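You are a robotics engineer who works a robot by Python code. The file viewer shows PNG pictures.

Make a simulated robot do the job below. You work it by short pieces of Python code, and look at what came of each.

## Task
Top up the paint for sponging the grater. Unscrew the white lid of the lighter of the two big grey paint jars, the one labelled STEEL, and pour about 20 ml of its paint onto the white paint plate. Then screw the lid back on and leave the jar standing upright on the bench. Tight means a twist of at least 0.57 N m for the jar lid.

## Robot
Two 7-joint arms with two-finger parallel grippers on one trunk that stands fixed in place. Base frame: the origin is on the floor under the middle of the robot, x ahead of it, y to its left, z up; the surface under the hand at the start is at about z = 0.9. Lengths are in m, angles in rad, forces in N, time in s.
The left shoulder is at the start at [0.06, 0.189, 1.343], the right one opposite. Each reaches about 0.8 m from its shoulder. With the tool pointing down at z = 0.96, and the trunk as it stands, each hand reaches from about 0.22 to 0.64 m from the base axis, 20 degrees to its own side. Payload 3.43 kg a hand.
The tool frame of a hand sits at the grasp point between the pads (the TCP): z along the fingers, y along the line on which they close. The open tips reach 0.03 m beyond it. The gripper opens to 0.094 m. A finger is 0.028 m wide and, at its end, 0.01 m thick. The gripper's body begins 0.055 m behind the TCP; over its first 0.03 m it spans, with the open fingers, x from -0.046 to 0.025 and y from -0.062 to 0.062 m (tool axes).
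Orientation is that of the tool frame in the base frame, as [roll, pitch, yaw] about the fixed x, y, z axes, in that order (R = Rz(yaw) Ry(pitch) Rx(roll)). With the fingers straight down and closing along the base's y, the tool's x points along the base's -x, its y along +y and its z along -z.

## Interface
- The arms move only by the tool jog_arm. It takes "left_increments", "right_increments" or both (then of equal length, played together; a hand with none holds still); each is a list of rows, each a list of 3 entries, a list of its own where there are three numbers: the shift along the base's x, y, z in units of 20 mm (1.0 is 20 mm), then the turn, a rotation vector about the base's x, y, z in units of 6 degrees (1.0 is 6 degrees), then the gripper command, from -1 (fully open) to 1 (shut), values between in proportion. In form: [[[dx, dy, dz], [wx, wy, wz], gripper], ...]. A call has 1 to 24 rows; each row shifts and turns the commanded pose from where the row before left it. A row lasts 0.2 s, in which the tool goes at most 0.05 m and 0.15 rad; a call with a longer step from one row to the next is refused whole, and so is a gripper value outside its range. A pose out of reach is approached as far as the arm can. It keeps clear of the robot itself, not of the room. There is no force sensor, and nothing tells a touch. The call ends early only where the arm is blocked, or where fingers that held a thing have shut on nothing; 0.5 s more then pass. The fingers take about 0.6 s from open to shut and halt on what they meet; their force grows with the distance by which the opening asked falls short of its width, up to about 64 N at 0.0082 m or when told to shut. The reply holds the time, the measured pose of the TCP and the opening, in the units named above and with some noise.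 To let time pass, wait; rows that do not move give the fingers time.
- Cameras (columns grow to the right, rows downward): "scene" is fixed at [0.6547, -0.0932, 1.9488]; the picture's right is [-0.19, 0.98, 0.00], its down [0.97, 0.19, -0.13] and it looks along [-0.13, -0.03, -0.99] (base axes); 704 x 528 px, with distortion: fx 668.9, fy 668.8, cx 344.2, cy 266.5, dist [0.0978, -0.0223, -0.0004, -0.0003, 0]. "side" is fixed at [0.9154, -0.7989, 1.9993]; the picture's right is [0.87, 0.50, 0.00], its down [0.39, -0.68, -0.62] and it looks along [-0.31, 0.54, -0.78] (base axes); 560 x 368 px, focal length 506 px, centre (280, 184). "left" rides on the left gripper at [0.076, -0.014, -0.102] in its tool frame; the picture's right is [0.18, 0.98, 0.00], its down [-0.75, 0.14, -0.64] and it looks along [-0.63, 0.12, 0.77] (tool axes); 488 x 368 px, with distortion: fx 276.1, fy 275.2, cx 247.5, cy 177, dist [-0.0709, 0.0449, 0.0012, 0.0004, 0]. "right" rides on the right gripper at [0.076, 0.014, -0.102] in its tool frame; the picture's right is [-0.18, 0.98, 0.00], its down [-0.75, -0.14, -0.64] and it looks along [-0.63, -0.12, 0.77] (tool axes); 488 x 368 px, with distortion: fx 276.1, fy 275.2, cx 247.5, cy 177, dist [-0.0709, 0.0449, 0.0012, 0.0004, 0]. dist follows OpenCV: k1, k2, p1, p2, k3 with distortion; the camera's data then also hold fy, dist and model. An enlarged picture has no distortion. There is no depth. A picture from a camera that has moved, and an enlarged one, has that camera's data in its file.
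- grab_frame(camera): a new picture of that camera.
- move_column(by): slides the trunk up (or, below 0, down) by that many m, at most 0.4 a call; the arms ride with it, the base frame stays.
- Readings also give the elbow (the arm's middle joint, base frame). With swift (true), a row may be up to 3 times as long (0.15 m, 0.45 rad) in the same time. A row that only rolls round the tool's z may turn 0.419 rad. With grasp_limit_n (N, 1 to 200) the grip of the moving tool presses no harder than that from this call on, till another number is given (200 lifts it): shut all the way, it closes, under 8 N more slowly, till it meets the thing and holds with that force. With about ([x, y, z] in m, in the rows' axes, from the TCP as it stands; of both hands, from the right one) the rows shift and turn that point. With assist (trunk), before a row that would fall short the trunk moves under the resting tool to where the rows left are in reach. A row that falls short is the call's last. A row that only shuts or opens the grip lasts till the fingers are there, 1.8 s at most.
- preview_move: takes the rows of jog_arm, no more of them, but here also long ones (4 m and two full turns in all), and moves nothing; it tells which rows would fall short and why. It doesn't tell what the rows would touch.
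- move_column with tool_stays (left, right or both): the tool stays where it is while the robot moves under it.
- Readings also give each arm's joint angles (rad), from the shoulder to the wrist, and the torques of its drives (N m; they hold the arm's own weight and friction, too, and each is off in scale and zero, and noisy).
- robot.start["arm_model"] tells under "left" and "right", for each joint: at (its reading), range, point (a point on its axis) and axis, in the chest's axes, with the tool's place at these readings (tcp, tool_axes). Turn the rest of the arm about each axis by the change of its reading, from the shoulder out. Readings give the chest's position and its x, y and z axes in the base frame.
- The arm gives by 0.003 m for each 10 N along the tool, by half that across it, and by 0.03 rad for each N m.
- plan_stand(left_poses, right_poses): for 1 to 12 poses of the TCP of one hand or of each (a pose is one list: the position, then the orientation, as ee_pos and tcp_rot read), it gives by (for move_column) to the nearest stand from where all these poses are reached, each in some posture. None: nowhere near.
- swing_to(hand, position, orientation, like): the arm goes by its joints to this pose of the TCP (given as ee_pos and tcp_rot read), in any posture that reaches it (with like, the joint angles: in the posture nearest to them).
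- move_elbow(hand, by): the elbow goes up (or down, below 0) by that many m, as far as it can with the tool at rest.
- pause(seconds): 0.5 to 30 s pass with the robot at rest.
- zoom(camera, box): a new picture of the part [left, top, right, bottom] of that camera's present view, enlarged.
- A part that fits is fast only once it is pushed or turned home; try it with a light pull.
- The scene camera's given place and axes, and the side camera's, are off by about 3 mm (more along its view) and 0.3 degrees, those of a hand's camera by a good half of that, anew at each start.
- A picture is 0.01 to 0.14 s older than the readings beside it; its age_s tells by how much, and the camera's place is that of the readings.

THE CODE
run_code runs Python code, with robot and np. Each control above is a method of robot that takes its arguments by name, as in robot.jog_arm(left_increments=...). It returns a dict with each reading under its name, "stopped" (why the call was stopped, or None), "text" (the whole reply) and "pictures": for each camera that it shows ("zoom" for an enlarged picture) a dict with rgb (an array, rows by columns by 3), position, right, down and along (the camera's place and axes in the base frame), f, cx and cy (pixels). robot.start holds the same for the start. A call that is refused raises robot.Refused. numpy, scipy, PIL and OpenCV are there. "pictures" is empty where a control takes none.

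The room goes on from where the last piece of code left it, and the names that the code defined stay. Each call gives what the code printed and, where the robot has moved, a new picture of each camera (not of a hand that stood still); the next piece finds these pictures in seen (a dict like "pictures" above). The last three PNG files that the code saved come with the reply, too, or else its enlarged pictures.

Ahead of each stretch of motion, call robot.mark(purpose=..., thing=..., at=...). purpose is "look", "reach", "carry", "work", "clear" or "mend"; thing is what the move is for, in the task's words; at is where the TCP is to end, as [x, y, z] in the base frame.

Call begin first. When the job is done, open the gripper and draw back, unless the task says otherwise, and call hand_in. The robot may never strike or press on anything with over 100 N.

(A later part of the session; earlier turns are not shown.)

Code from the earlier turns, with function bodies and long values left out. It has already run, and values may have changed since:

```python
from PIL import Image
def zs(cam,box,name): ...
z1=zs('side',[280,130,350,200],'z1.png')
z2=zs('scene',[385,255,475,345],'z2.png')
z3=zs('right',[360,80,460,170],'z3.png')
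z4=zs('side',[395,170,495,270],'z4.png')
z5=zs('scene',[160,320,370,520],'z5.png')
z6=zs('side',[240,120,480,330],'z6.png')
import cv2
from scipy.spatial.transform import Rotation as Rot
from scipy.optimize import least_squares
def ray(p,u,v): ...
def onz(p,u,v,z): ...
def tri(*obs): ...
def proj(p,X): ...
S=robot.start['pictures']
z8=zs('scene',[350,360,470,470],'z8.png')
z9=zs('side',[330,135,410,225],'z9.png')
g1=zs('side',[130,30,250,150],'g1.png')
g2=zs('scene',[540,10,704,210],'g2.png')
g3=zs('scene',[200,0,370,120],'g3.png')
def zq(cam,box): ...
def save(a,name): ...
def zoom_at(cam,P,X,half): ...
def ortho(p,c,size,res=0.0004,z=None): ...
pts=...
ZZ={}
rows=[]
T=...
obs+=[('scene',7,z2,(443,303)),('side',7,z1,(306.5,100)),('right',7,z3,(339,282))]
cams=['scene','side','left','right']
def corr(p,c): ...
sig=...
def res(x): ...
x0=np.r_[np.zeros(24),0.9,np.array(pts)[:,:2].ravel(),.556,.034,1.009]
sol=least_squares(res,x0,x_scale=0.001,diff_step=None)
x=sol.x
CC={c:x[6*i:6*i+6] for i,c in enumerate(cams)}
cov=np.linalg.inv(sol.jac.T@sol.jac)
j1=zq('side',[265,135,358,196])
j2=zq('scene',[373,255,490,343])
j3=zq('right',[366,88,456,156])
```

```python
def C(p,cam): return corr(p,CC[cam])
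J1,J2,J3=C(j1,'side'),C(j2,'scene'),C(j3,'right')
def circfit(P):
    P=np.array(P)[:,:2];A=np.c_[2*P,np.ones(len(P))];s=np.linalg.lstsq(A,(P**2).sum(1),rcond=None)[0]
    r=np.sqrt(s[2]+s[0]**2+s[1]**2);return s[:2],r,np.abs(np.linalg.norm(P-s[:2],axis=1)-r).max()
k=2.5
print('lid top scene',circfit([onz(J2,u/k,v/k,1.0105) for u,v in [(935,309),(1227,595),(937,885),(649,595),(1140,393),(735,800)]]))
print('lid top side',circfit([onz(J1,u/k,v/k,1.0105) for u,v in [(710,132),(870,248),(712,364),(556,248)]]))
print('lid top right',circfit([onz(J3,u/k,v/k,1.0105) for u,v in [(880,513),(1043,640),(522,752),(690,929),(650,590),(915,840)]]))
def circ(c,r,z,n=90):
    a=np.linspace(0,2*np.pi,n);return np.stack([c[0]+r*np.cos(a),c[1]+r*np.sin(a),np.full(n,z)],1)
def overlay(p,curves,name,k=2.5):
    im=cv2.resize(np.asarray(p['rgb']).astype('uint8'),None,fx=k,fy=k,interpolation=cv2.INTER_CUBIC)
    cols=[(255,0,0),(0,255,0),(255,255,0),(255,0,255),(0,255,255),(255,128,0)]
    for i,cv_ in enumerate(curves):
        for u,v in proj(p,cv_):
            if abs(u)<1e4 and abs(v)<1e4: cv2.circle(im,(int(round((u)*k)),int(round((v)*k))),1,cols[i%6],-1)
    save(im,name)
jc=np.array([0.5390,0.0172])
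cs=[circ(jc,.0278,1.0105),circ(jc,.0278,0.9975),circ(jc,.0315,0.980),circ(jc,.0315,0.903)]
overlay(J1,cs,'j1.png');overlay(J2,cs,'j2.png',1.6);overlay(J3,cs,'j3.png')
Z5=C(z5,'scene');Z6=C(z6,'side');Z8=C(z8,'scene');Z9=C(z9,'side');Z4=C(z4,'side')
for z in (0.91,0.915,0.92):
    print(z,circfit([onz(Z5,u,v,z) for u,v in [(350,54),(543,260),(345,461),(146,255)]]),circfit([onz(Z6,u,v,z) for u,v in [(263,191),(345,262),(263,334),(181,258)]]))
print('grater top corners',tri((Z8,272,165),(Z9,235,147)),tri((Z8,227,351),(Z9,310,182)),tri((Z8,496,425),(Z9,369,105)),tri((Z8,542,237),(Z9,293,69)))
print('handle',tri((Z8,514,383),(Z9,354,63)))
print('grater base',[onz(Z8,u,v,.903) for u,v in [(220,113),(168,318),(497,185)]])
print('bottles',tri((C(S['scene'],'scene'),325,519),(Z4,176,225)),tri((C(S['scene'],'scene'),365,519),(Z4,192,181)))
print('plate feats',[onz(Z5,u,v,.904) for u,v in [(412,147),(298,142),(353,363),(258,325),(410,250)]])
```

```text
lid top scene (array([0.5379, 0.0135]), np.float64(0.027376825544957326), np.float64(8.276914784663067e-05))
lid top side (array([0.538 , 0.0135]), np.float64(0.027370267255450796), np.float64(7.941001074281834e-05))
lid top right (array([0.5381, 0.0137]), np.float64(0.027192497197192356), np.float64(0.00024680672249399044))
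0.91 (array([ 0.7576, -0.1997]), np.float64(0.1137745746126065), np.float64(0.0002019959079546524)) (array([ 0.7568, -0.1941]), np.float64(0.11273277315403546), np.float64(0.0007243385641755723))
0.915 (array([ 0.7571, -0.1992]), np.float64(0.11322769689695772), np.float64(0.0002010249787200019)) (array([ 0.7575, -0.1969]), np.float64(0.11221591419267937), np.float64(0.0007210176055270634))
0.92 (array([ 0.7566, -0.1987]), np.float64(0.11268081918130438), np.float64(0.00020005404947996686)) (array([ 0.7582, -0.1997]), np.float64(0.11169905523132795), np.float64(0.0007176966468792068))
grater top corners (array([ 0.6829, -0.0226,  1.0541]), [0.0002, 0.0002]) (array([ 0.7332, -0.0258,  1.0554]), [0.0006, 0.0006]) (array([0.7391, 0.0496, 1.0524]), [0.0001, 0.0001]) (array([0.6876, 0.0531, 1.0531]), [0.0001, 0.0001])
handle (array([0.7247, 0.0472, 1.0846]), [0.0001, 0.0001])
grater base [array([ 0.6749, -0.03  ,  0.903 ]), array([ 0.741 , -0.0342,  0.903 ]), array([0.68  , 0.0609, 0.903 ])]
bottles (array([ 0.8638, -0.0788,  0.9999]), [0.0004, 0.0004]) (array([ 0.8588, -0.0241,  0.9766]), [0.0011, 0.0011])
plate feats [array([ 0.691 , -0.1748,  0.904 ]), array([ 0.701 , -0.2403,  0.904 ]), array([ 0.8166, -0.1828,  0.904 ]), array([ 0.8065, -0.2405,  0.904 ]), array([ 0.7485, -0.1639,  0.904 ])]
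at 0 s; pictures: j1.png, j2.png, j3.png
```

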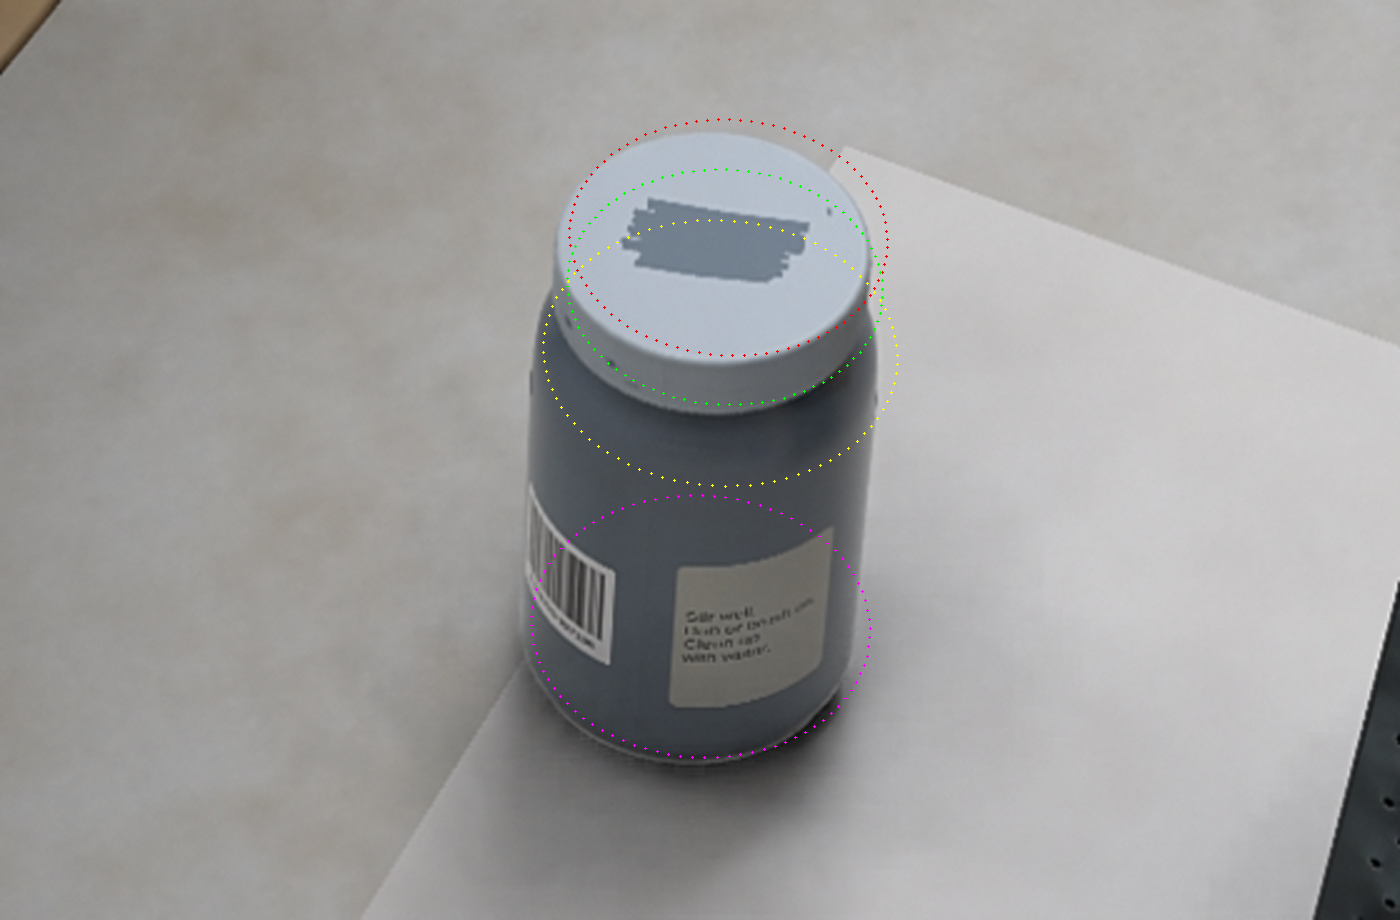

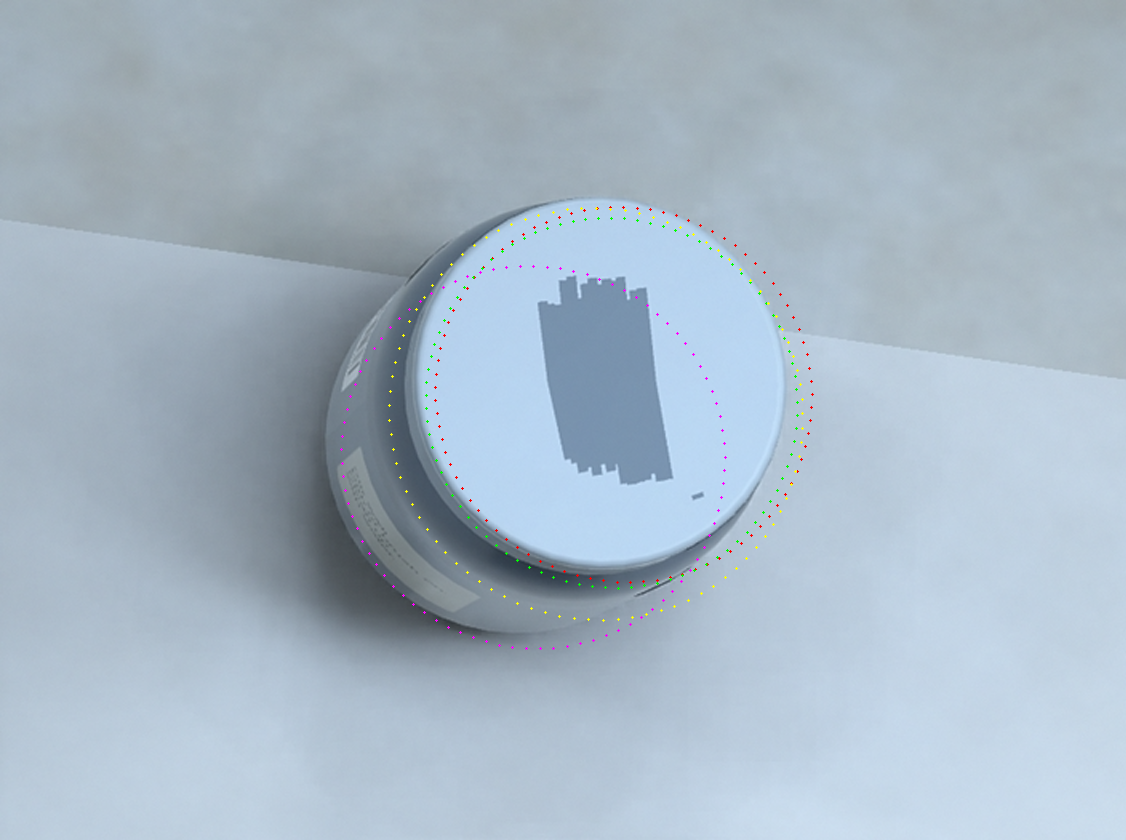

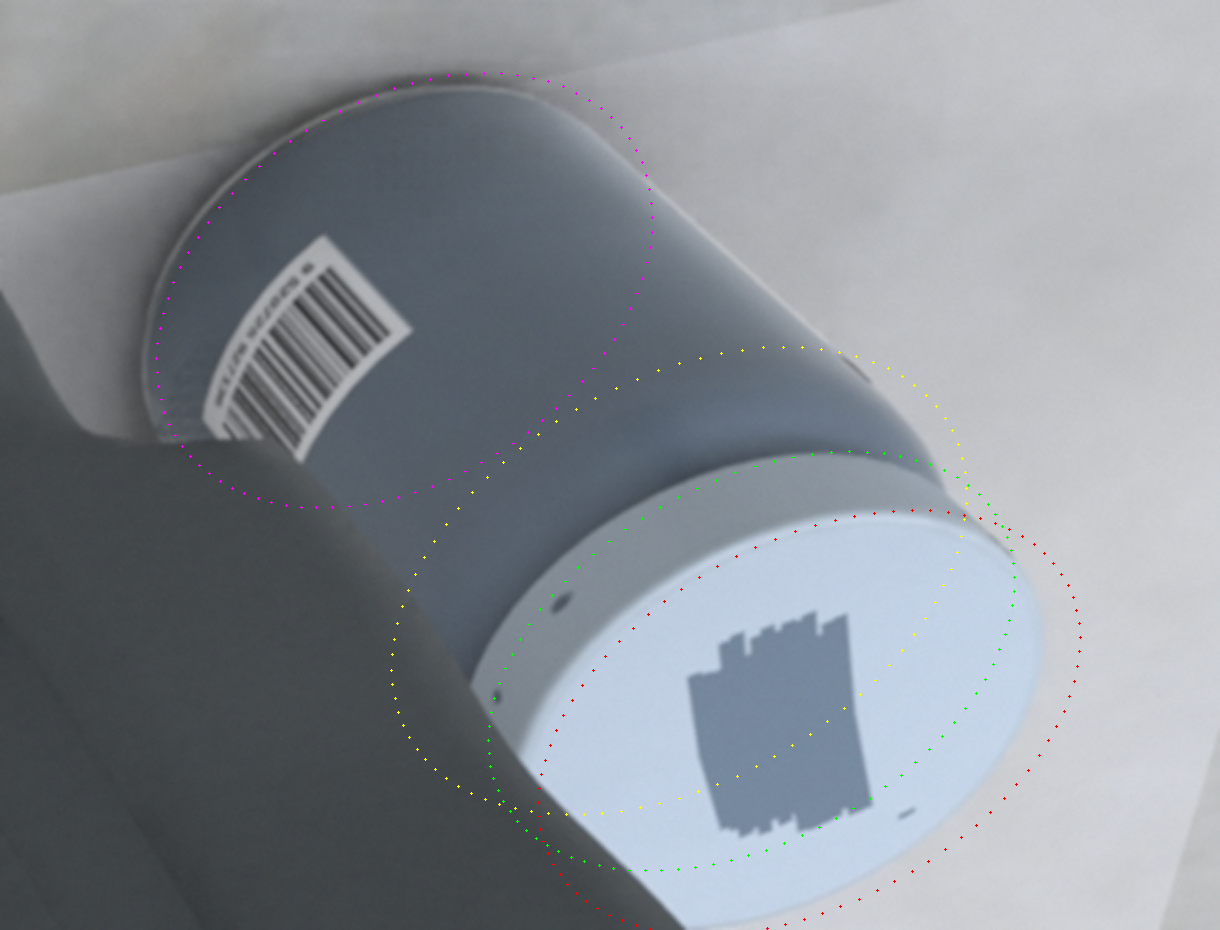

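```python
jc=np.array([0.538,0.0135])
AM=robot.start['arm_model'];chest0=np.array(robot.start['chest position']);CA=np.array(robot.start['chest axes']).T
def fk(h,q,dz=0,allp=False):
    m=AM[h];R=np.eye(3);t=np.zeros(3);P=[]
    for i in range(7):
        p=np.array(m['point'][i]);a=np.array(m['axis'][i]);a=a/np.linalg.norm(a)
        P.append(R@p+t)
        Ri=Rot.from_rotvec(a*(q[i]-m['at'][i])).as_matrix()
        t=t+R@(p-Ri@p);R=R@Ri
    o=chest0+[0,0,dz]
    pos=CA@(R@np.array(m['tcp'])+t)+o;Rt=CA@R@np.array(m['tool_axes']).T
    return (pos,Rt,[CA@p+o for p in P]) if allp else (pos,Rt)
def ik(h,pos,R,q0,dz=0):
    rg=np.array(AM[h]['range'])
    def f(q):
        p,Rt=fk(h,q,dz);return np.r_[(p-pos)*10,Rot.from_matrix(Rt@R.T).as_rotvec()*2,(q-q0)*0.01]
    s=least_squares(f,np.clip(q0,rg[:,0]+1e-3,rg[:,1]-1e-3),bounds=(rg[:,0],rg[:,1]))
    return s.x,np.linalg.norm(s.fun[:6])
D=np.deg2rad
def Rz(a):return Rot.from_euler('z',a).as_matrix()
def Rside(psi,th):
    z=np.array([np.cos(th)*np.cos(psi),np.cos(th)*np.sin(psi),-np.sin(th)])
    x=np.array([np.sin(th)*np.cos(psi),np.sin(th)*np.sin(psi),np.cos(th)])
    return np.stack([x,np.cross(z,x),z],1)
for dz in (0,-0.1,-0.18):
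  for psi in (-10,45,60,75):
    for s7 in (-2.7,2.7):
        q,e=ik('right',np.r_[jc,0.955],Rside(D(psi),D(8)),np.array([0,0.9,0.6,1.2,0,-1.1,s7]),dz)
        if e<0.01:print(dz,psi,q.round(2),round(e,4))
print('pour')
for dz in (-0.1,-0.18):
  for psi in (0,20,35,50):
    for tilt in (0,-40,-80,40,80):
      for s7 in (-2.4,2.4):
        h=np.array([np.cos(D(psi)),np.sin(D(psi)),0])
        R=Rot.from_rotvec(h*D(tilt)).as_matrix()@Rside(D(psi),D(8))
        side=np.array([-h[1],h[0],0])*(-1 if tilt>0 else 1)
        q,e=ik('right',np.array([0.75,-0.175,0.99])-side*0.055,R,np.array([0,0.9,0.6,1.0,0,-1.1,s7]),dz)
        if e<0.01:print(dz,psi,tilt,q.round(2),round(e,4))
G1,G2,G3=C(g1,'side'),C(g2,'scene'),C(g3,'scene')
rp=np.array(robot.start['right_ee_pos'])
print('box corners',tri((G3,228,280),(G1,309,191))[0]-rp,tri((G3,252,347),(G1,310,227))[0]-rp, tri((G3,368,361),(G1,337,201))[0]-rp)
lp=np.array(robot.start['left_ee_pos'])
print('cam housing',[onz(G2,u,v,lp[2]+0.11)-lp for u,v in [(574,58),(628,54),(659,82),(556,110),(585,140)]])
```

```text
0 -10 [-0.71  1.52  0.56  0.87  0.91 -1.31  2.99] 0.0001
0 45 [-0.17  1.36  1.    0.55 -0.64 -1.24 -3.  ] 0.0002
0 60 [-0.07  1.55  0.52  0.84 -1.02 -1.31 -2.95] 0.0001
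0 75 [-0.01  1.72  0.31  0.69 -1.37 -1.33 -2.73] 0.0002
-0.1 -10 [-0.71  1.07  0.76  1.14  0.91 -1.32  3.  ] 0.0001
-0.1 45 [-0.17  0.86  1.21  0.84 -0.64 -1.24 -3.  ] 0.0002
-0.1 60 [-0.07  1.12  0.68  1.14 -1.01 -1.32 -2.97] 0.0001
-0.1 75 [-0.01  1.25  0.53  1.01 -1.36 -1.34 -2.79] 0.0001
-0.18 -10 [-0.71  0.81  0.74  1.38  0.92 -1.3   2.97] 0.0001
-0.18 45 [-0.17  0.6   1.09  1.21 -0.64 -1.24 -3.  ] 0.0002
-0.18 60 [-0.07  0.84  0.71  1.35 -1.02 -1.3  -2.93] 0.0001
-0.18 75 [-0.01  0.97  0.58  1.2  -1.37 -1.34 -2.76] 0.0001
pour
-0.1 0 -40 [ 0.05  1.34  0.44  0.76  0.06 -0.85  2.41] 0.0001
-0.1 0 -80 [ 0.03  1.41  0.4   0.72  0.14 -0.94  1.67] 0.0001
-0.1 0 40 [-0.1   1.35  0.43  0.75  0.02 -0.84 -2.45] 0.0001
-0.1 0 80 [-0.08  1.41  0.4   0.71 -0.07 -0.93 -1.7 ] 0.0001
-0.1 20 0 [ 0.2   1.57  0.19  0.58 -0.83 -0.79 -2.57] 0.0002
-0.1 20 -40 [ 0.17  1.54  0.21  0.64 -0.62 -0.8   2.85] 0.0002
-0.1 20 -80 [ 0.16  1.57  0.25  0.56 -0.5  -0.86  2.08] 0.0002
-0.1 20 40 [ 0.04  1.35  0.4   0.79 -0.61 -0.94 -2.11] 0.0001
-0.1 20 80 [ 0.06  1.45  0.32  0.76 -0.65 -1.04 -1.39] 0.0002
-0.1 20 80 [0.06 1.41 0.82 0.03 2.36 0.84 1.97] 0.0003
-0.1 35 40 [ 0.14  1.46  0.27  0.72 -1.03 -1.05 -1.86] 0.0002
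-0.1 35 40 [0.14 1.44 0.73 0.03 1.96 0.93 1.55] 0.0003
-0.1 35 80 [ 0.16  1.6   0.16  0.66 -1.06 -1.13 -1.13] 0.0003
-0.1 50 40 [ 0.22  1.8  -0.05  0.45 -1.42 -1.19 -1.5 ] 0.0009
-0.18 0 0 [ 0.08  0.92  1.13  0.16 -0.17 -0.51 -3.  ] 0.0013
-0.18 0 -40 [ 0.05  1.05  0.52  0.93  0.06 -0.82  2.4 ] 0.0
-0.18 0 -80 [ 0.03  1.1   0.5   0.9   0.14 -0.92  1.66] 0.0001
-0.18 0 40 [-0.1   1.06  0.51  0.92  0.02 -0.81 -2.45] 0.0
-0.18 0 80 [-0.08  1.11  0.51  0.89 -0.07 -0.91 -1.7 ] 0.0001
-0.18 20 0 [ 0.2   1.23  0.34  0.76 -0.82 -0.79 -2.57] 0.0001
-0.18 20 -40 [ 0.17  1.22  0.34  0.83 -0.62 -0.8   2.85] 0.0001
-0.18 20 -80 [ 0.16  1.23  0.42  0.76 -0.49 -0.86  2.07] 0.0001
-0.18 20 40 [ 0.04  1.06  0.48  0.97 -0.62 -0.92 -2.09] 0.0001
-0.18 20 40 [0.04 0.96 1.18 0.03 2.3  0.67 1.36] 0.0004
-0.18 20 80 [ 0.06  1.15  0.42  0.95 -0.66 -1.02 -1.38] 0.0001
-0.18 20 80 [0.06 1.05 1.11 0.03 2.31 0.79 2.04] 0.0003
-0.18 35 0 [ 0.26  1.68 -0.09  0.44 -1.37 -0.88 -2.05] 0.001
-0.18 35 -40 [ 0.24  1.49  0.14  0.52 -1.15 -0.85 -2.97] 0.0002
-0.18 35 -80 [ 0.23  1.5   0.14  0.57 -0.98 -0.89  2.47] 0.0003
-0.18 35 40 [ 0.14  1.17  0.37  0.9  -1.04 -1.04 -1.84] 0.0002
-0.18 35 40 [0.14 1.08 1.02 0.03 1.91 0.91 1.63] 0.0003
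-0.18 35 80 [ 0.16  1.27  0.29  0.87 -1.05 -1.14 -1.14] 0.0002
-0.18 50 40 [ 0.22  1.37  0.19  0.71 -1.4  -1.21 -1.58] 0.0003
-0.18 50 80 [ 0.23  1.52  0.08  0.62 -1.38 -1.29 -0.85] 0.0004
box corners [ 0.0466 -0.0146  0.0927] [ 0.0451 -0.0139  0.0591] [0.0448 0.015  0.0598]
cam housing [array([-0.0968, -0.0302,  0.11  ]), array([-0.1023, -0.0106,  0.11  ]), array([-0.0935,  0.0021,  0.11  ]), array([-0.0751, -0.034 ,  0.11  ]), array([-0.0656, -0.0219,  0.11  ])]
at 0 s; pictures: none, as the robot has not moved
```

```python
def eul(R): return Rot.from_matrix(R).as_euler('xyz')
def Rm(e): return Rot.from_euler('xyz',e).as_matrix()
Rdown=np.diag([-1.,1,-1])
def pose6(p,R): return [float(v) for v in np.r_[p,eul(R)]]
TH=D(9)
def pourpose(lip,psi,tilt,hl=0.053,rl=0.025):
    h=np.array([np.cos(psi),np.sin(psi),0]);s=np.array([h[1],-h[0],0]);Rt=Rot.from_rotvec(h*tilt).as_matrix()
    return np.array(lip)-Rt@(s*rl+np.array([0,0,hl])),Rt@Rside(psi,TH)
for dz in (0,-0.03,-0.05):
    print(dz)
    print(' grasp',*ik('right',np.r_[jc,0.955],Rside(D(65),TH),np.array([0,1.2,0.6,.9,-1,-1.1,-2.7]),dz))
    print(' pre',*ik('right',np.r_[jc,0.96]-0.09*Rside(D(65),TH)[:,2],Rside(D(65),TH),np.array([0,1.2,0.6,.9,-1,-1.1,-2.7]),dz))
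    for t,lz in ((20,1.04),(45,1.01),(75,0.995)):
        p,R=pourpose([0.745,-0.18,lz],D(20),D(t));print(' pour',t,p,*ik('right',p,R,np.array([0,1.2,0.6,.9,-.5,-1.1,-2.]),dz))
    for z in (1.027,1.07,1.1): print(' left',z,*ik('left',np.r_[jc,z],Rdown,np.array([-.3,1.,0.4,.9,0,.8,0]),dz))
rp_=[pose6(np.r_[jc,0.955],Rside(D(65),TH))]+[pose6(*pourpose([0.745,-0.18,lz],D(20),D(t))) for t,lz in ((20,1.04),(45,1.01),(75,0.995))]
lp_=[pose6(np.r_[jc,1.027],Rdown),pose6(np.r_[jc,1.07],Rdown),pose6([.45,.15,1.09],Rdown),pose6([.45,.15,1.09],Rdown)]
print(robot.plan_stand(right_poses=rp_)['text']);print(robot.plan_stand(left_poses=lp_)['text'])
```

```text
0
 grasp [-0.0483  1.5478  0.5678  0.7156 -1.1509 -1.2772 -2.8552] 4.5603585704440254e-05
 pre [ 0.1723  1.3685  0.7159  0.8765 -1.3388 -1.3694 -2.9636] 3.158697282381755e-05
 pour 20 [ 0.7308 -0.1409  0.9987] [ 0.0649  1.7571  0.2274  0.4765 -0.6449 -0.8372 -2.396 ] 0.00014750770529685118
 pour 45 [ 0.7261 -0.1282  0.9902] [ 0.0614  1.8934  0.0945  0.446  -0.7049 -0.8711 -1.9123] 0.0003081868936224828
 pour 75 [ 0.7253 -0.1258  1.0054] [ 0.0723  1.9175  0.0513  0.4553 -0.7298 -0.9492 -1.3753] 0.0004111387313314318
 left 1.027 [-0.3517  1.0321  0.4376  0.917   0.      0.7551  0.352 ] 3.348516605471171e-05
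 left 1.07 [-0.3517  0.9244  0.4345  0.9772  0.      0.8056  0.352 ] 3.3660315430019045e-05
 left 1.1 [-0.3518  0.8597  0.4236  1.0091  0.      0.8493  0.352 ] 3.366636577304436e-05
-0.03
 grasp [-0.0483  1.3987  0.6426  0.8127 -1.1447 -1.2867 -2.877 ] 2.44083896592573e-05
 pre [ 0.1723  1.2354  0.7646  0.9727 -1.3364 -1.3721 -2.9754] 2.7892192232430122e-05
 pour 20 [ 0.7308 -0.1409  0.9987] [ 0.0649  1.5649  0.3624  0.5754 -0.6234 -0.8707 -2.4287] 6.993885106602391e-05
 pour 45 [ 0.7261 -0.1282  0.9902] [ 0.0614  1.6619  0.2756  0.5609 -0.6722 -0.921  -1.9647] 0.0001235637692970947
 pour 75 [ 0.7253 -0.1258  1.0054] [ 0.0724  1.68    0.2342  0.5811 -0.6983 -1.0031 -1.4316] 0.00017110104647500532
 left 1.027 [-0.3517  0.9551  0.4371  0.9608  0.      0.7888  0.352 ] 3.357814453115797e-05
 left 1.07 [-0.3518  0.8597  0.4236  1.0091  0.      0.8493  0.352 ] 3.3666364528444186e-05
 left 1.1 [-0.3518  0.803   0.4069  1.0324  0.      0.8994  0.352 ] 3.326231284539188e-05
-0.05
 grasp [-0.0483  1.3078  0.68    0.8751 -1.1423 -1.2903 -2.8854] 1.7538484173823556e-05
 pre [ 0.1723  1.1523  0.7878  1.0357 -1.3359 -1.3728 -2.9783] 2.9255327314484744e-05
 pour 20 [ 0.7308 -0.1409  0.9987] [ 0.0649  1.4608  0.4216  0.6346 -0.6165 -0.8824 -2.4396] 4.7518185430402364e-05
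 pour 45 [ 0.7261 -0.1282  0.9902] [ 0.0614  1.5471  0.3475  0.6257 -0.6621 -0.9381 -1.9816] 8.246871058038468e-05
 pour 75 [ 0.7253 -0.1258  1.0054] [ 0.0724  1.565   0.3051  0.6487 -0.689  -1.0211 -1.4492] 0.0001239858015028852
 left 1.027 [-0.3518  0.9086  0.4325  0.9854  0.      0.8152  0.352 ] 3.3690587578013e-05
 left 1.07 [-0.3518  0.821   0.4131  1.0256  0.      0.882   0.352 ] 3.344697664713039e-05
 left 1.1 [-0.3518  0.7697  0.3929  1.043   0.      0.9362  0.352 ] 3.275119327643394e-05
by: -0.3
by: -0.1
at 0 s; pictures: scene, side
```

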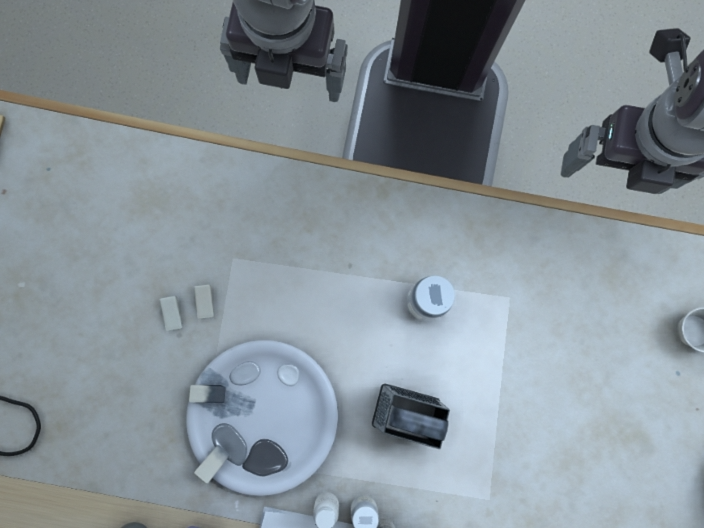

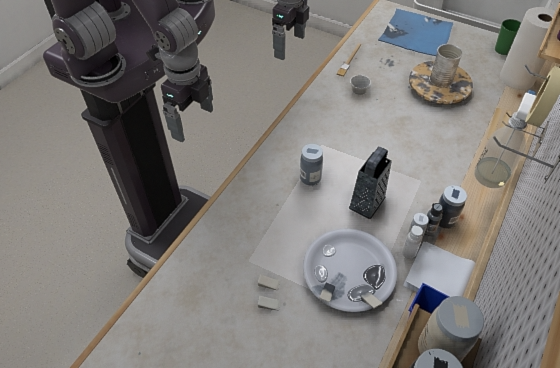

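```python
cmd={h:(np.array(robot.start[h+'_ee_pos']),Rdown.copy()) for h in ('left','right')}
def mkrows(start,poses,grip):
    p0,R0=start;rows=[]
    for i,(p,R) in enumerate(poses):
        g=grip[i] if hasattr(grip,'__len__') else grip
        rows.append([[float(v) for v in (np.array(p)-p0)/0.02],[float(v) for v in Rot.from_matrix(R@R0.T).as_rotvec()/D(6)],float(g)]);p0,R0=np.array(p),R
    return rows
PSI=D(70);RG=Rside(PSI,TH);PG=np.r_[jc,0.954]
qs=np.array(robot.start['right_joint angles'])
qpre,_=ik('right',PG-0.08*RG[:,2],RG,np.array([0,1.2,0.6,.9,-1,-1.1,-2.7]),0);print(qpre)
path=[fk('right',qs+(qpre-qs)*s) for s in np.linspace(0,1,13)[1:]]
for p,R in path: print(p,R[:,2],(p+R@[0.105,0.014,-0.11]))
path+=[(PG,RG),(PG+[0,0,0.04],RG),(np.array([0.6,-0.1,1.0]),Rside(D(48),TH)),(np.array([0.72,-0.14,1.0]),Rside(D(25),TH))]+[pourpose([0.745,-0.18,lz],D(22),D(t)) for t,lz in ((20,1.04),(45,1.01),(75,0.995))]
print(robot.preview_move(right_increments=mkrows(cmd['right'],path,-1))['text'])
# both hands at the jar
def Rl(a): return Rz(a)@Rdown
l0=cmd['left'][0]
lpth=[(l0+(np.r_[jc,1.08]-l0)*s,Rl(-3.2*s)) for s in np.linspace(0,1,13)[1:]]+[(np.r_[jc,1.027],Rl(-3.2))]+[(np.r_[jc,1.027],Rl(-3.2+5.7*s)) for s in np.linspace(0,1,9)[1:]]
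rpth=path[:13]+[(PG,RG)]*8
print(robot.preview_move(right_increments=mkrows(cmd['right'],rpth,-1),left_increments=mkrows(cmd['left'],lpth,-0.6))['text'])
```

```text
[ 0.1615  1.4744  0.6083  0.7848 -1.4328 -1.3692 -2.8667]
[ 0.4105 -0.2352  1.2277] [ 0.1333 -0.0731 -0.9884] [ 0.2927 -0.2477  1.324 ]
[ 0.4663 -0.2477  1.2069] [ 0.2689 -0.1102 -0.9569] [ 0.3478 -0.2901  1.2934]
[ 0.5177 -0.2519  1.185 ] [ 0.3998 -0.1074 -0.9103] [ 0.4101 -0.3228  1.2669]
[ 0.5625 -0.2476  1.1616] [ 0.5179 -0.0639 -0.853 ] [ 0.4746 -0.3413  1.2442]
[ 0.5985 -0.2352  1.1366] [ 0.6148  0.0175 -0.7885] [ 0.5352 -0.343   1.2244]
[ 0.6238 -0.2159  1.1101] [ 0.6828  0.1311 -0.7188] [ 0.5853 -0.3282  1.2061]
[ 0.6369 -0.1911  1.0827] [ 0.716   0.2685 -0.6444] [ 0.6192 -0.3     1.1883]
[ 0.6369 -0.1628  1.0553] [ 0.7107  0.4194 -0.5648] [ 0.6327 -0.2633  1.1702]
[ 0.6234 -0.1334  1.0288] [ 0.6662  0.5722 -0.4783] [ 0.6245 -0.2246  1.1513]
[ 0.5969 -0.1052  1.0044] [ 0.5849  0.7151 -0.3827] [ 0.5958 -0.1902  1.1313]
[ 0.5588 -0.0803  0.9834] [ 0.4726  0.837  -0.2759] [ 0.5501 -0.1651  1.1101]
[ 0.511  -0.0607  0.9665] [ 0.3378  0.9281 -0.1564] [ 0.4926 -0.1522  1.0874]
every row is in reach
every row is in reach
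at 0 s; pictures: scene, side
```

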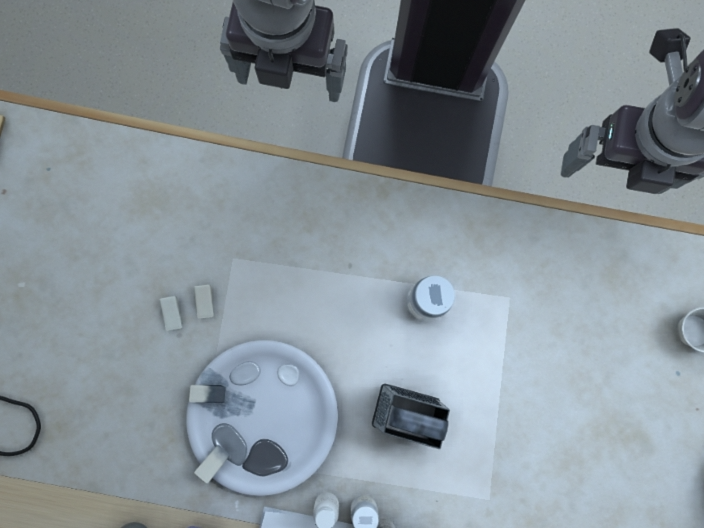

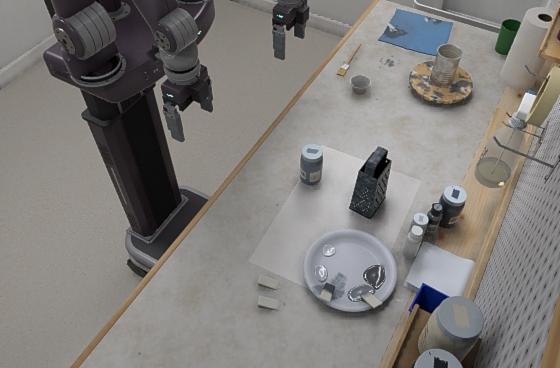

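```python
def ease(n,ramp=0.25):
    t=(np.arange(n)+0.5)/n;v=np.minimum(1,np.minimum(t,1-t)/ramp);s=np.cumsum(v);return s/s[-1]
def slerp(R0,R1,s): return Rot.from_rotvec(Rot.from_matrix(R1@R0.T).as_rotvec()*s).as_matrix()@R0
def bez(P,s):
    P=[np.array(p,float) for p in P]
    while len(P)>1:P=[a+(b-a)*s for a,b in zip(P[:-1],P[1:])]
    return P[0]
grip={'left':-1,'right':-1};last=robot.start
def state(r,hs=('left','right')):
    print('t',r['t'],'stopped',r['stopped'],'chest z',r['chest position'][2])
    for h in hs:
        p=np.array(r[h+'_ee_pos']);R=Rm(r[h+'_tcp_rot'])
        print(' ',h,p,'err mm',((p-cmd[h][0])*1000).round(1),'rot err',Rot.from_matrix(R@cmd[h][1].T).as_rotvec().round(3),'w',r[h+'_gripper_width'],'\n    q',r[h+'_joint angles'],'tau',r[h+'_joint torques'])
def go(left=None,right=None,gl=None,gr=None,show=True,**kw):
    global last
    a={}
    for h,P,g in (('left',left,gl),('right',right,gr)):
        if P is not None:a[h+'_increments']=mkrows(cmd[h],P,grip[h] if g is None else g)
    r=robot.jog_arm(**a,**kw);last=r
    for h,P,g in (('left',left,gl),('right',right,gr)):
        if P is not None:
            cmd[h]=(np.array(P[-1][0]),P[-1][1])
            if g is not None:grip[h]=g[-1] if hasattr(g,'__len__') else g
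    if show:state(r)
    if r['stopped']:print(r['text'])
    return r
Ppre=PG-0.085*RG[:,2]
r0=cmd['right'][0]
ss=ease(21,0.2)
RP=[(bez([r0,[0.45,-0.21,1.10],Ppre-0.07*RG[:,2]+[0,0,0.01],Ppre],s),slerp(Rdown,RG,s)) for s in ss]
LP=[(bez([l0,[0.48,0.16,1.15],[0.515,0.105,1.10]],s),Rl(-1.5*s)) for s in ss]
q=qs.copy();ok=True
for p,R in RP:
    q,e=ik('right',p,R,q);ok&=e<0.01
    print(p,q.round(2),round(e,3),(p+R@[0.105,0.014,-0.11])[2].round(3))
rows=mkrows(cmd['right'],RP,-1);mx=max(np.linalg.norm(r[1]) for r in rows)*D(6);print(mx)
pv=robot.preview_move(right_increments=rows,left_increments=mkrows(cmd['left'],LP,-1))['text'];print(pv)
if ok and mx<0.15 and pv.startswith('every'):
    robot.mark(purpose='reach',thing='STEEL paint jar',at=[float(v) for v in PG])
    go(left=LP,right=RP)
```

```text
[ 0.3554 -0.216   1.2446] [ 0.1   0.05  0.33  2.08  0.01  0.7  -0.1 ] 0.0 1.355
[ 0.3615 -0.2154  1.2352] [ 0.11  0.1   0.33  2.04  0.05  0.7  -0.11] 0.0 1.348
[ 0.3711 -0.2141  1.2199] [ 0.13  0.17  0.34  1.99  0.12  0.71 -0.13] 0.0 1.337
[ 0.384  -0.2113  1.199 ] [ 0.16  0.27  0.35  1.91  0.21  0.73 -0.15] 0.0 1.321
[ 0.3983 -0.2068  1.1746] [ 0.18  0.39  0.36  1.82  0.32  0.77 -0.17] 0.0 1.303
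[ 0.4115 -0.201   1.1513] [ 0.21  0.51  0.36  1.73  0.42  0.81 -0.17] 0.0 1.285
[ 0.4236 -0.1942  1.129 ] [ 0.23  0.62  0.36  1.64  0.51  0.86 -0.17] 0.0 1.267
[ 0.4348 -0.1863  1.1077] [ 0.24  0.73  0.36  1.56  0.6   0.92 -0.15] 0.0 1.249
[ 0.445  -0.1775  1.0877] [ 0.25  0.87  0.28  1.53  0.69  0.96 -0.14] 0.0 1.232
[ 0.4543 -0.1679  1.0689] [ 0.26  1.2  -0.21  1.76  0.81  0.96 -0.16] 0.04 1.215
[ 0.4629 -0.1576  1.0514] [ 0.26  1.27 -0.21  1.74  0.92  0.96 -0.16] 0.119 1.198
[ 0.4707 -0.1468  1.0353] [ 0.25  1.33 -0.21  1.72  1.04  0.96 -0.15] 0.202 1.182
[ 0.4778 -0.1355  1.0206] [ 0.24  1.38 -0.21  1.71  1.16  0.96 -0.14] 0.288 1.166
[ 0.4843 -0.1238  1.0075] [ 0.22  1.43 -0.21  1.7   1.27  0.96 -0.12] 0.378 1.151
[ 0.4903 -0.1119  0.9959] [ 0.2   1.47 -0.21  1.69  1.38  0.96 -0.08] 0.472 1.136
[ 0.4957 -0.0999  0.986 ] [ 0.17  1.5  -0.21  1.67  1.48  0.96 -0.03] 0.569 1.122
[ 0.5007 -0.0879  0.9778] [0.14 1.19 0.5  1.23 1.57 0.96 0.09] 0.665 1.109
[ 0.5046 -0.078   0.9724] [0.09 0.98 1.57 0.03 1.6  0.96 0.5 ] 0.686 1.1
[ 0.5072 -0.0709  0.9693] [0.07 1.01 1.55 0.03 1.67 0.96 0.52] 0.682 1.093
[ 0.5088 -0.0668  0.9678] [0.06 1.03 1.54 0.03 1.72 0.96 0.53] 0.678 1.089
[ 0.5093 -0.0654  0.9673] [0.06 1.03 1.54 0.03 1.73 0.96 0.54] 0.677 1.088
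0.1331958539956692
right hand would fall short: row 10, 11, 12, 13, 14, 15, 16, 17, 18, 19 (row 10: joint 6 at its end (1 is at the shoulder); short by 0.009 m and 0.052 rad; another posture of the arm reaches the last pose; with assist the robot looks for a place from which the rows are in reach)
at 0 s; pictures: scene, side
```

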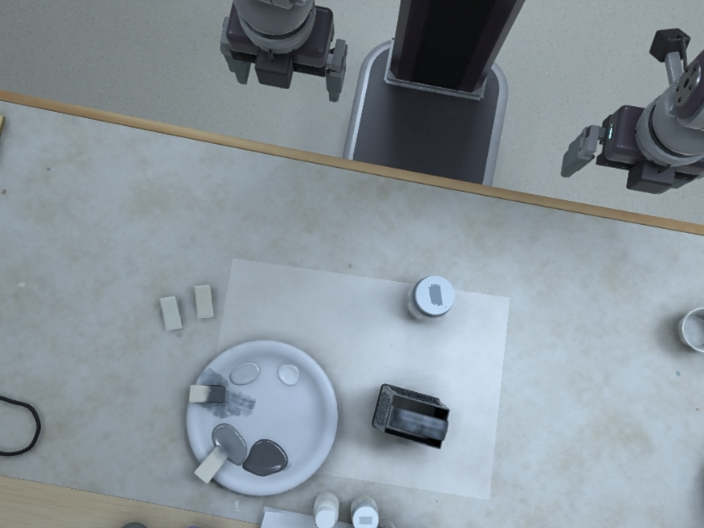

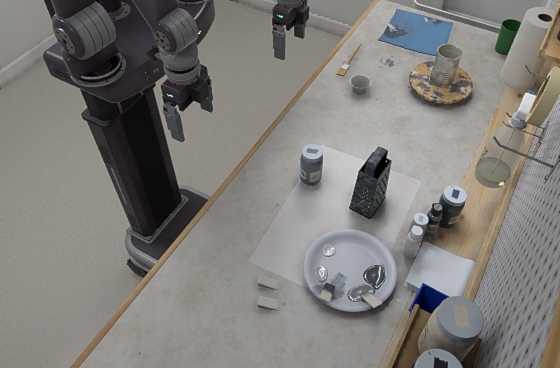

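```python
qpre,_=ik('right',Ppre,RG,qpre)
def hyb(s):
    q0=qs+(qpre-qs)*s;pt=bez([r0,[0.51,-0.24,1.13],Ppre-0.07*RG[:,2]+[0.06,0,0.01],Ppre],s)
    f=lambda a:np.r_[(fk('right',np.r_[a,q0[4:]])[0]-pt)*30,(a-q0[:4])*0.05]
    a=least_squares(f,q0[:4]).x;q=np.r_[a,q0[4:]];return pt,fk('right',q)[1],q
sg=np.linspace(0,1,81);HH=[hyb(s) for s in sg]
L=np.r_[0,np.cumsum([Rot.from_matrix(b[1]@a[1].T).magnitude() for a,b in zip(HH[:-1],HH[1:])])];print(L[-1])
ss=ease(24,0.12)
HP=[hyb(np.interp(s*L[-1],L,sg)) for s in ss]
RP=[(p,R) for p,R,q in HP];RP[-1]=(Ppre,RG)
for p,R,q in HP[::2]:print(p,q.round(2))
LP=[(bez([l0,[0.48,0.16,1.15],[0.515,0.105,1.10]],s),Rl(-1.6*s)) for s in ss]
rows=mkrows(cmd['right'],RP,-1);mx=max(np.linalg.norm(r[1]) for r in rows)*D(6);print(mx,max(np.linalg.norm(r[0]) for r in rows)*.02)
pv=robot.preview_move(right_increments=rows,left_increments=mkrows(cmd['left'],LP,-1))['text'];print(pv)
if mx<0.15 and pv.startswith('every'):
    robot.mark(purpose='reach',thing='STEEL paint jar',at=[float(v) for v in PG])
    go(left=LP,right=RP)
```

```text
4.3609785680317446
[ 0.357  -0.2166  1.245 ] [ 0.09  0.04  0.33  2.08 -0.01  0.68 -0.11]
[ 0.3843 -0.2192  1.2229] [ 0.06  0.12  0.36  2.04 -0.1   0.55 -0.28]
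[ 0.4193 -0.2181  1.1901] [ 0.03  0.22  0.4   1.98 -0.23  0.37 -0.53]
[ 0.4494 -0.2116  1.1566] [ 0.03  0.32  0.44  1.93 -0.36  0.18 -0.79]
[ 0.4746 -0.2003  1.1228] [ 0.03  0.43  0.49  1.87 -0.5  -0.02 -1.05]
[ 0.4947 -0.1846  1.0895] [ 0.05  0.54  0.54  1.79 -0.64 -0.22 -1.32]
[ 0.5095 -0.1652  1.0575] [ 0.08  0.66  0.59  1.69 -0.79 -0.43 -1.6 ]
[ 0.5187 -0.1432  1.0285] [ 0.12  0.8   0.63  1.56 -0.93 -0.64 -1.89]
[ 0.5223 -0.1203  1.004 ] [ 0.15  0.95  0.66  1.39 -1.08 -0.85 -2.17]
[ 0.5208 -0.0983  0.9853] [ 0.17  1.13  0.68  1.19 -1.22 -1.05 -2.44]
[ 0.5155 -0.0786  0.9729] [ 0.18  1.31  0.66  0.97 -1.35 -1.24 -2.69]
[ 0.51   -0.0668  0.9678] [ 0.17  1.45  0.62  0.81 -1.43 -1.36 -2.85]
0.20644423525671188 0.024351063761972744
every row is in reach
at 0 s; pictures: scene, side
```

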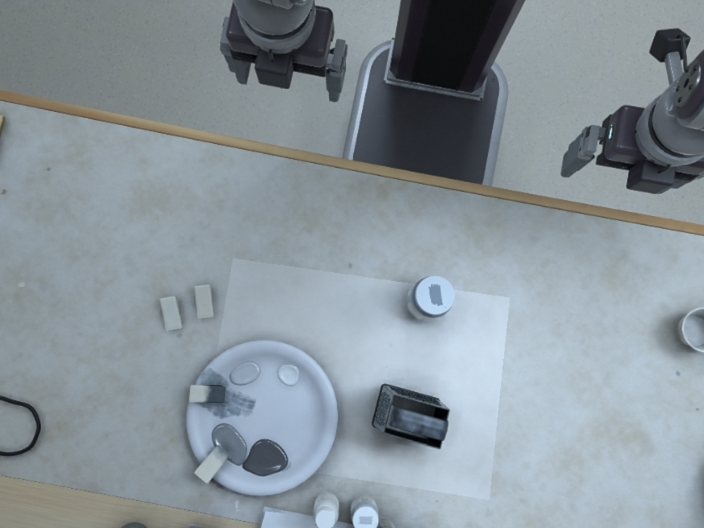

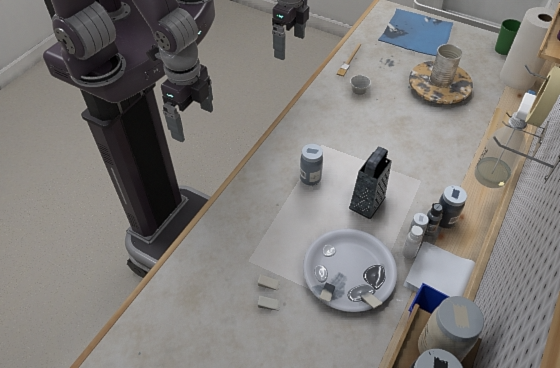

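```python
st=np.r_[0.05,0.11,[0.146]*21,0.10];Ls=np.cumsum(st)
RP=[hyb(np.interp(l,L,sg))[:2] for l in Ls]
LP=[(bez([l0,[0.48,0.16,1.15],[0.51,0.10,1.10]],s),Rl(-1.4*s)) for s in Ls/Ls[-1]]
pv=robot.preview_move(right_increments=mkrows(cmd['right'],RP,-1),left_increments=mkrows(cmd['left'],LP,-1))['text'];print(pv)
if pv.startswith('every'):
    robot.mark(purpose='reach',thing='STEEL paint jar',at=[float(v) for v in PG])
    r=go(left=LP,right=RP)
    print(r['pictures'].keys())
    def look(cam,X,half,name=None,k=2):
        P=robot.grab_frame(camera=cam)['pictures'][cam]
        p=C(zoom_at(cam,C(P,cam),X,half),cam)
        if name:save(cv2.resize(np.asarray(p['rgb']).astype('uint8'),None,fx=k,fy=k,interpolation=cv2.INTER_CUBIC),name)
        return p
    a1=look('left',np.r_[jc,0.96],70,'a1.png')
```

```text
every row is in reach
t 6.0 stopped None chest z 1.3418
  left [0.5098 0.0993 1.0984] err mm [-0.2 -0.7 -1.6] rot err [-0.003  0.003  0.003] w 0.094 
    q [-0.197, 0.789, 0.262, 1.456, 0.003, 0.637, -1.204] tau [-0.23, -14.38, -8.4, -3.57, 0.03, 0.09, 0.03]
  right [ 0.5215 -0.1121  0.9993] err mm [-0.8  2.   1. ] rot err [0.001 0.005 0.001] w 0.094 
    q [0.15, 0.878, 0.915, 1.152, -1.164, -0.878, -2.164] tau [0.01, -14.14, -8.78, -1.7, 0.16, -1.05, 0.01]
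dict_keys([])
at 6 s; pictures: scene, right, left, side, a1.png
```

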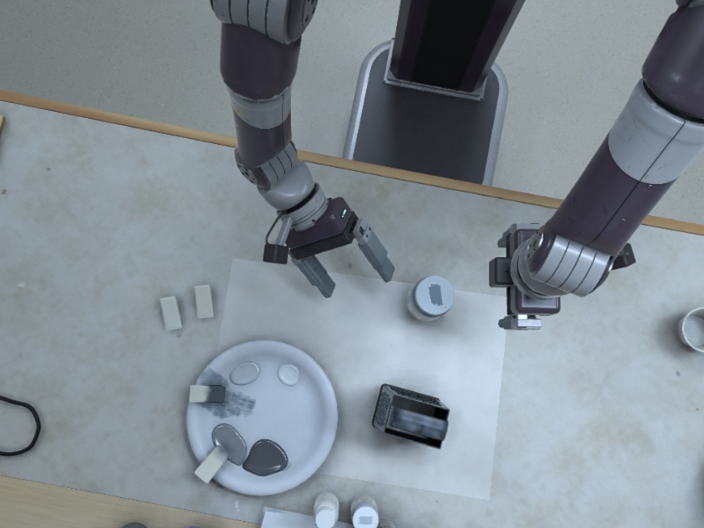

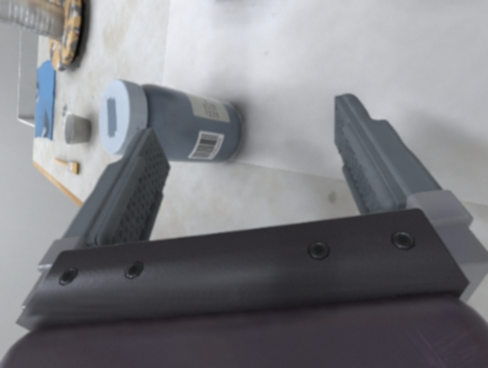

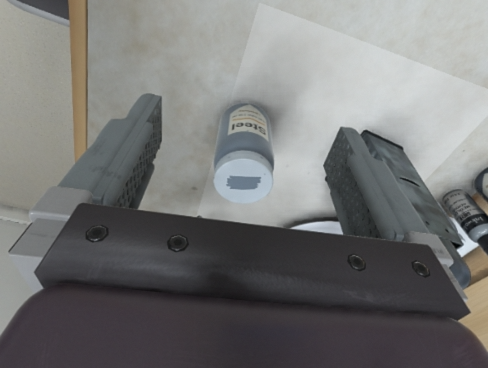

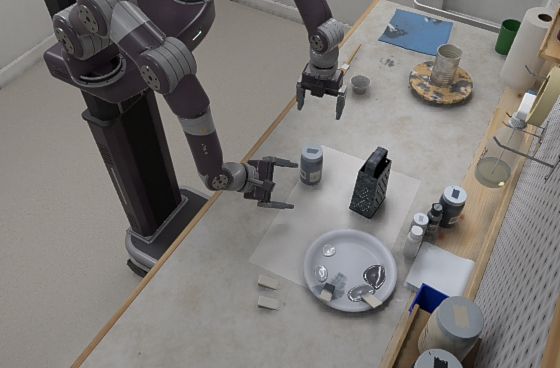

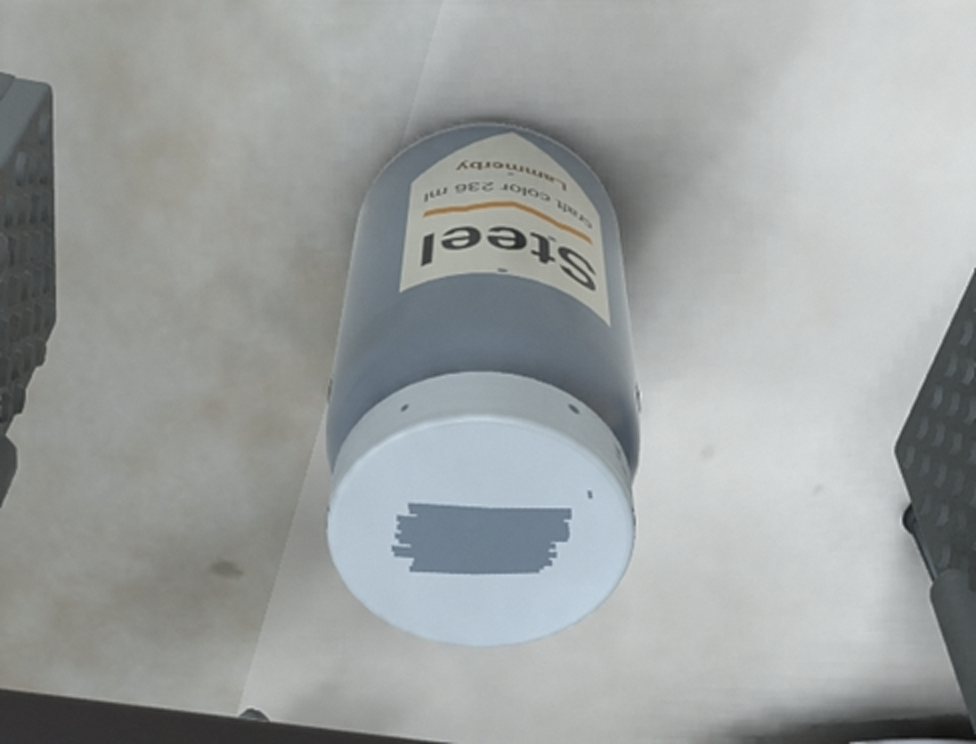

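```python
a2=look('right',np.r_[jc,0.96],62)
cs=[circ(jc,.0274,1.0105),circ(jc,.0275,0.9975),circ(jc,.031,0.980),circ(jc,.031,0.903)]
overlay(a1,cs,'a1.png');overlay(a2,cs,'a2.png');overlay(J1,cs,'a3.png')
print(circfit([onz(a1,u/2,v/2,1.0105) for u,v in [(328,525),(480,646),(634,528),(480,416)]]))
print(tri((a1,590/2,494/2),(J3,907/2.5,813/2.5)))
```

```text
(array([0.5369, 0.0134]), np.float64(0.027260536970027945), np.float64(8.649477174557663e-05))
(array([0.5512, 0.0303, 1.0116]), [0.0005, 0.0005])
at 6 s; pictures: a1.png, a2.png, a3.png
```

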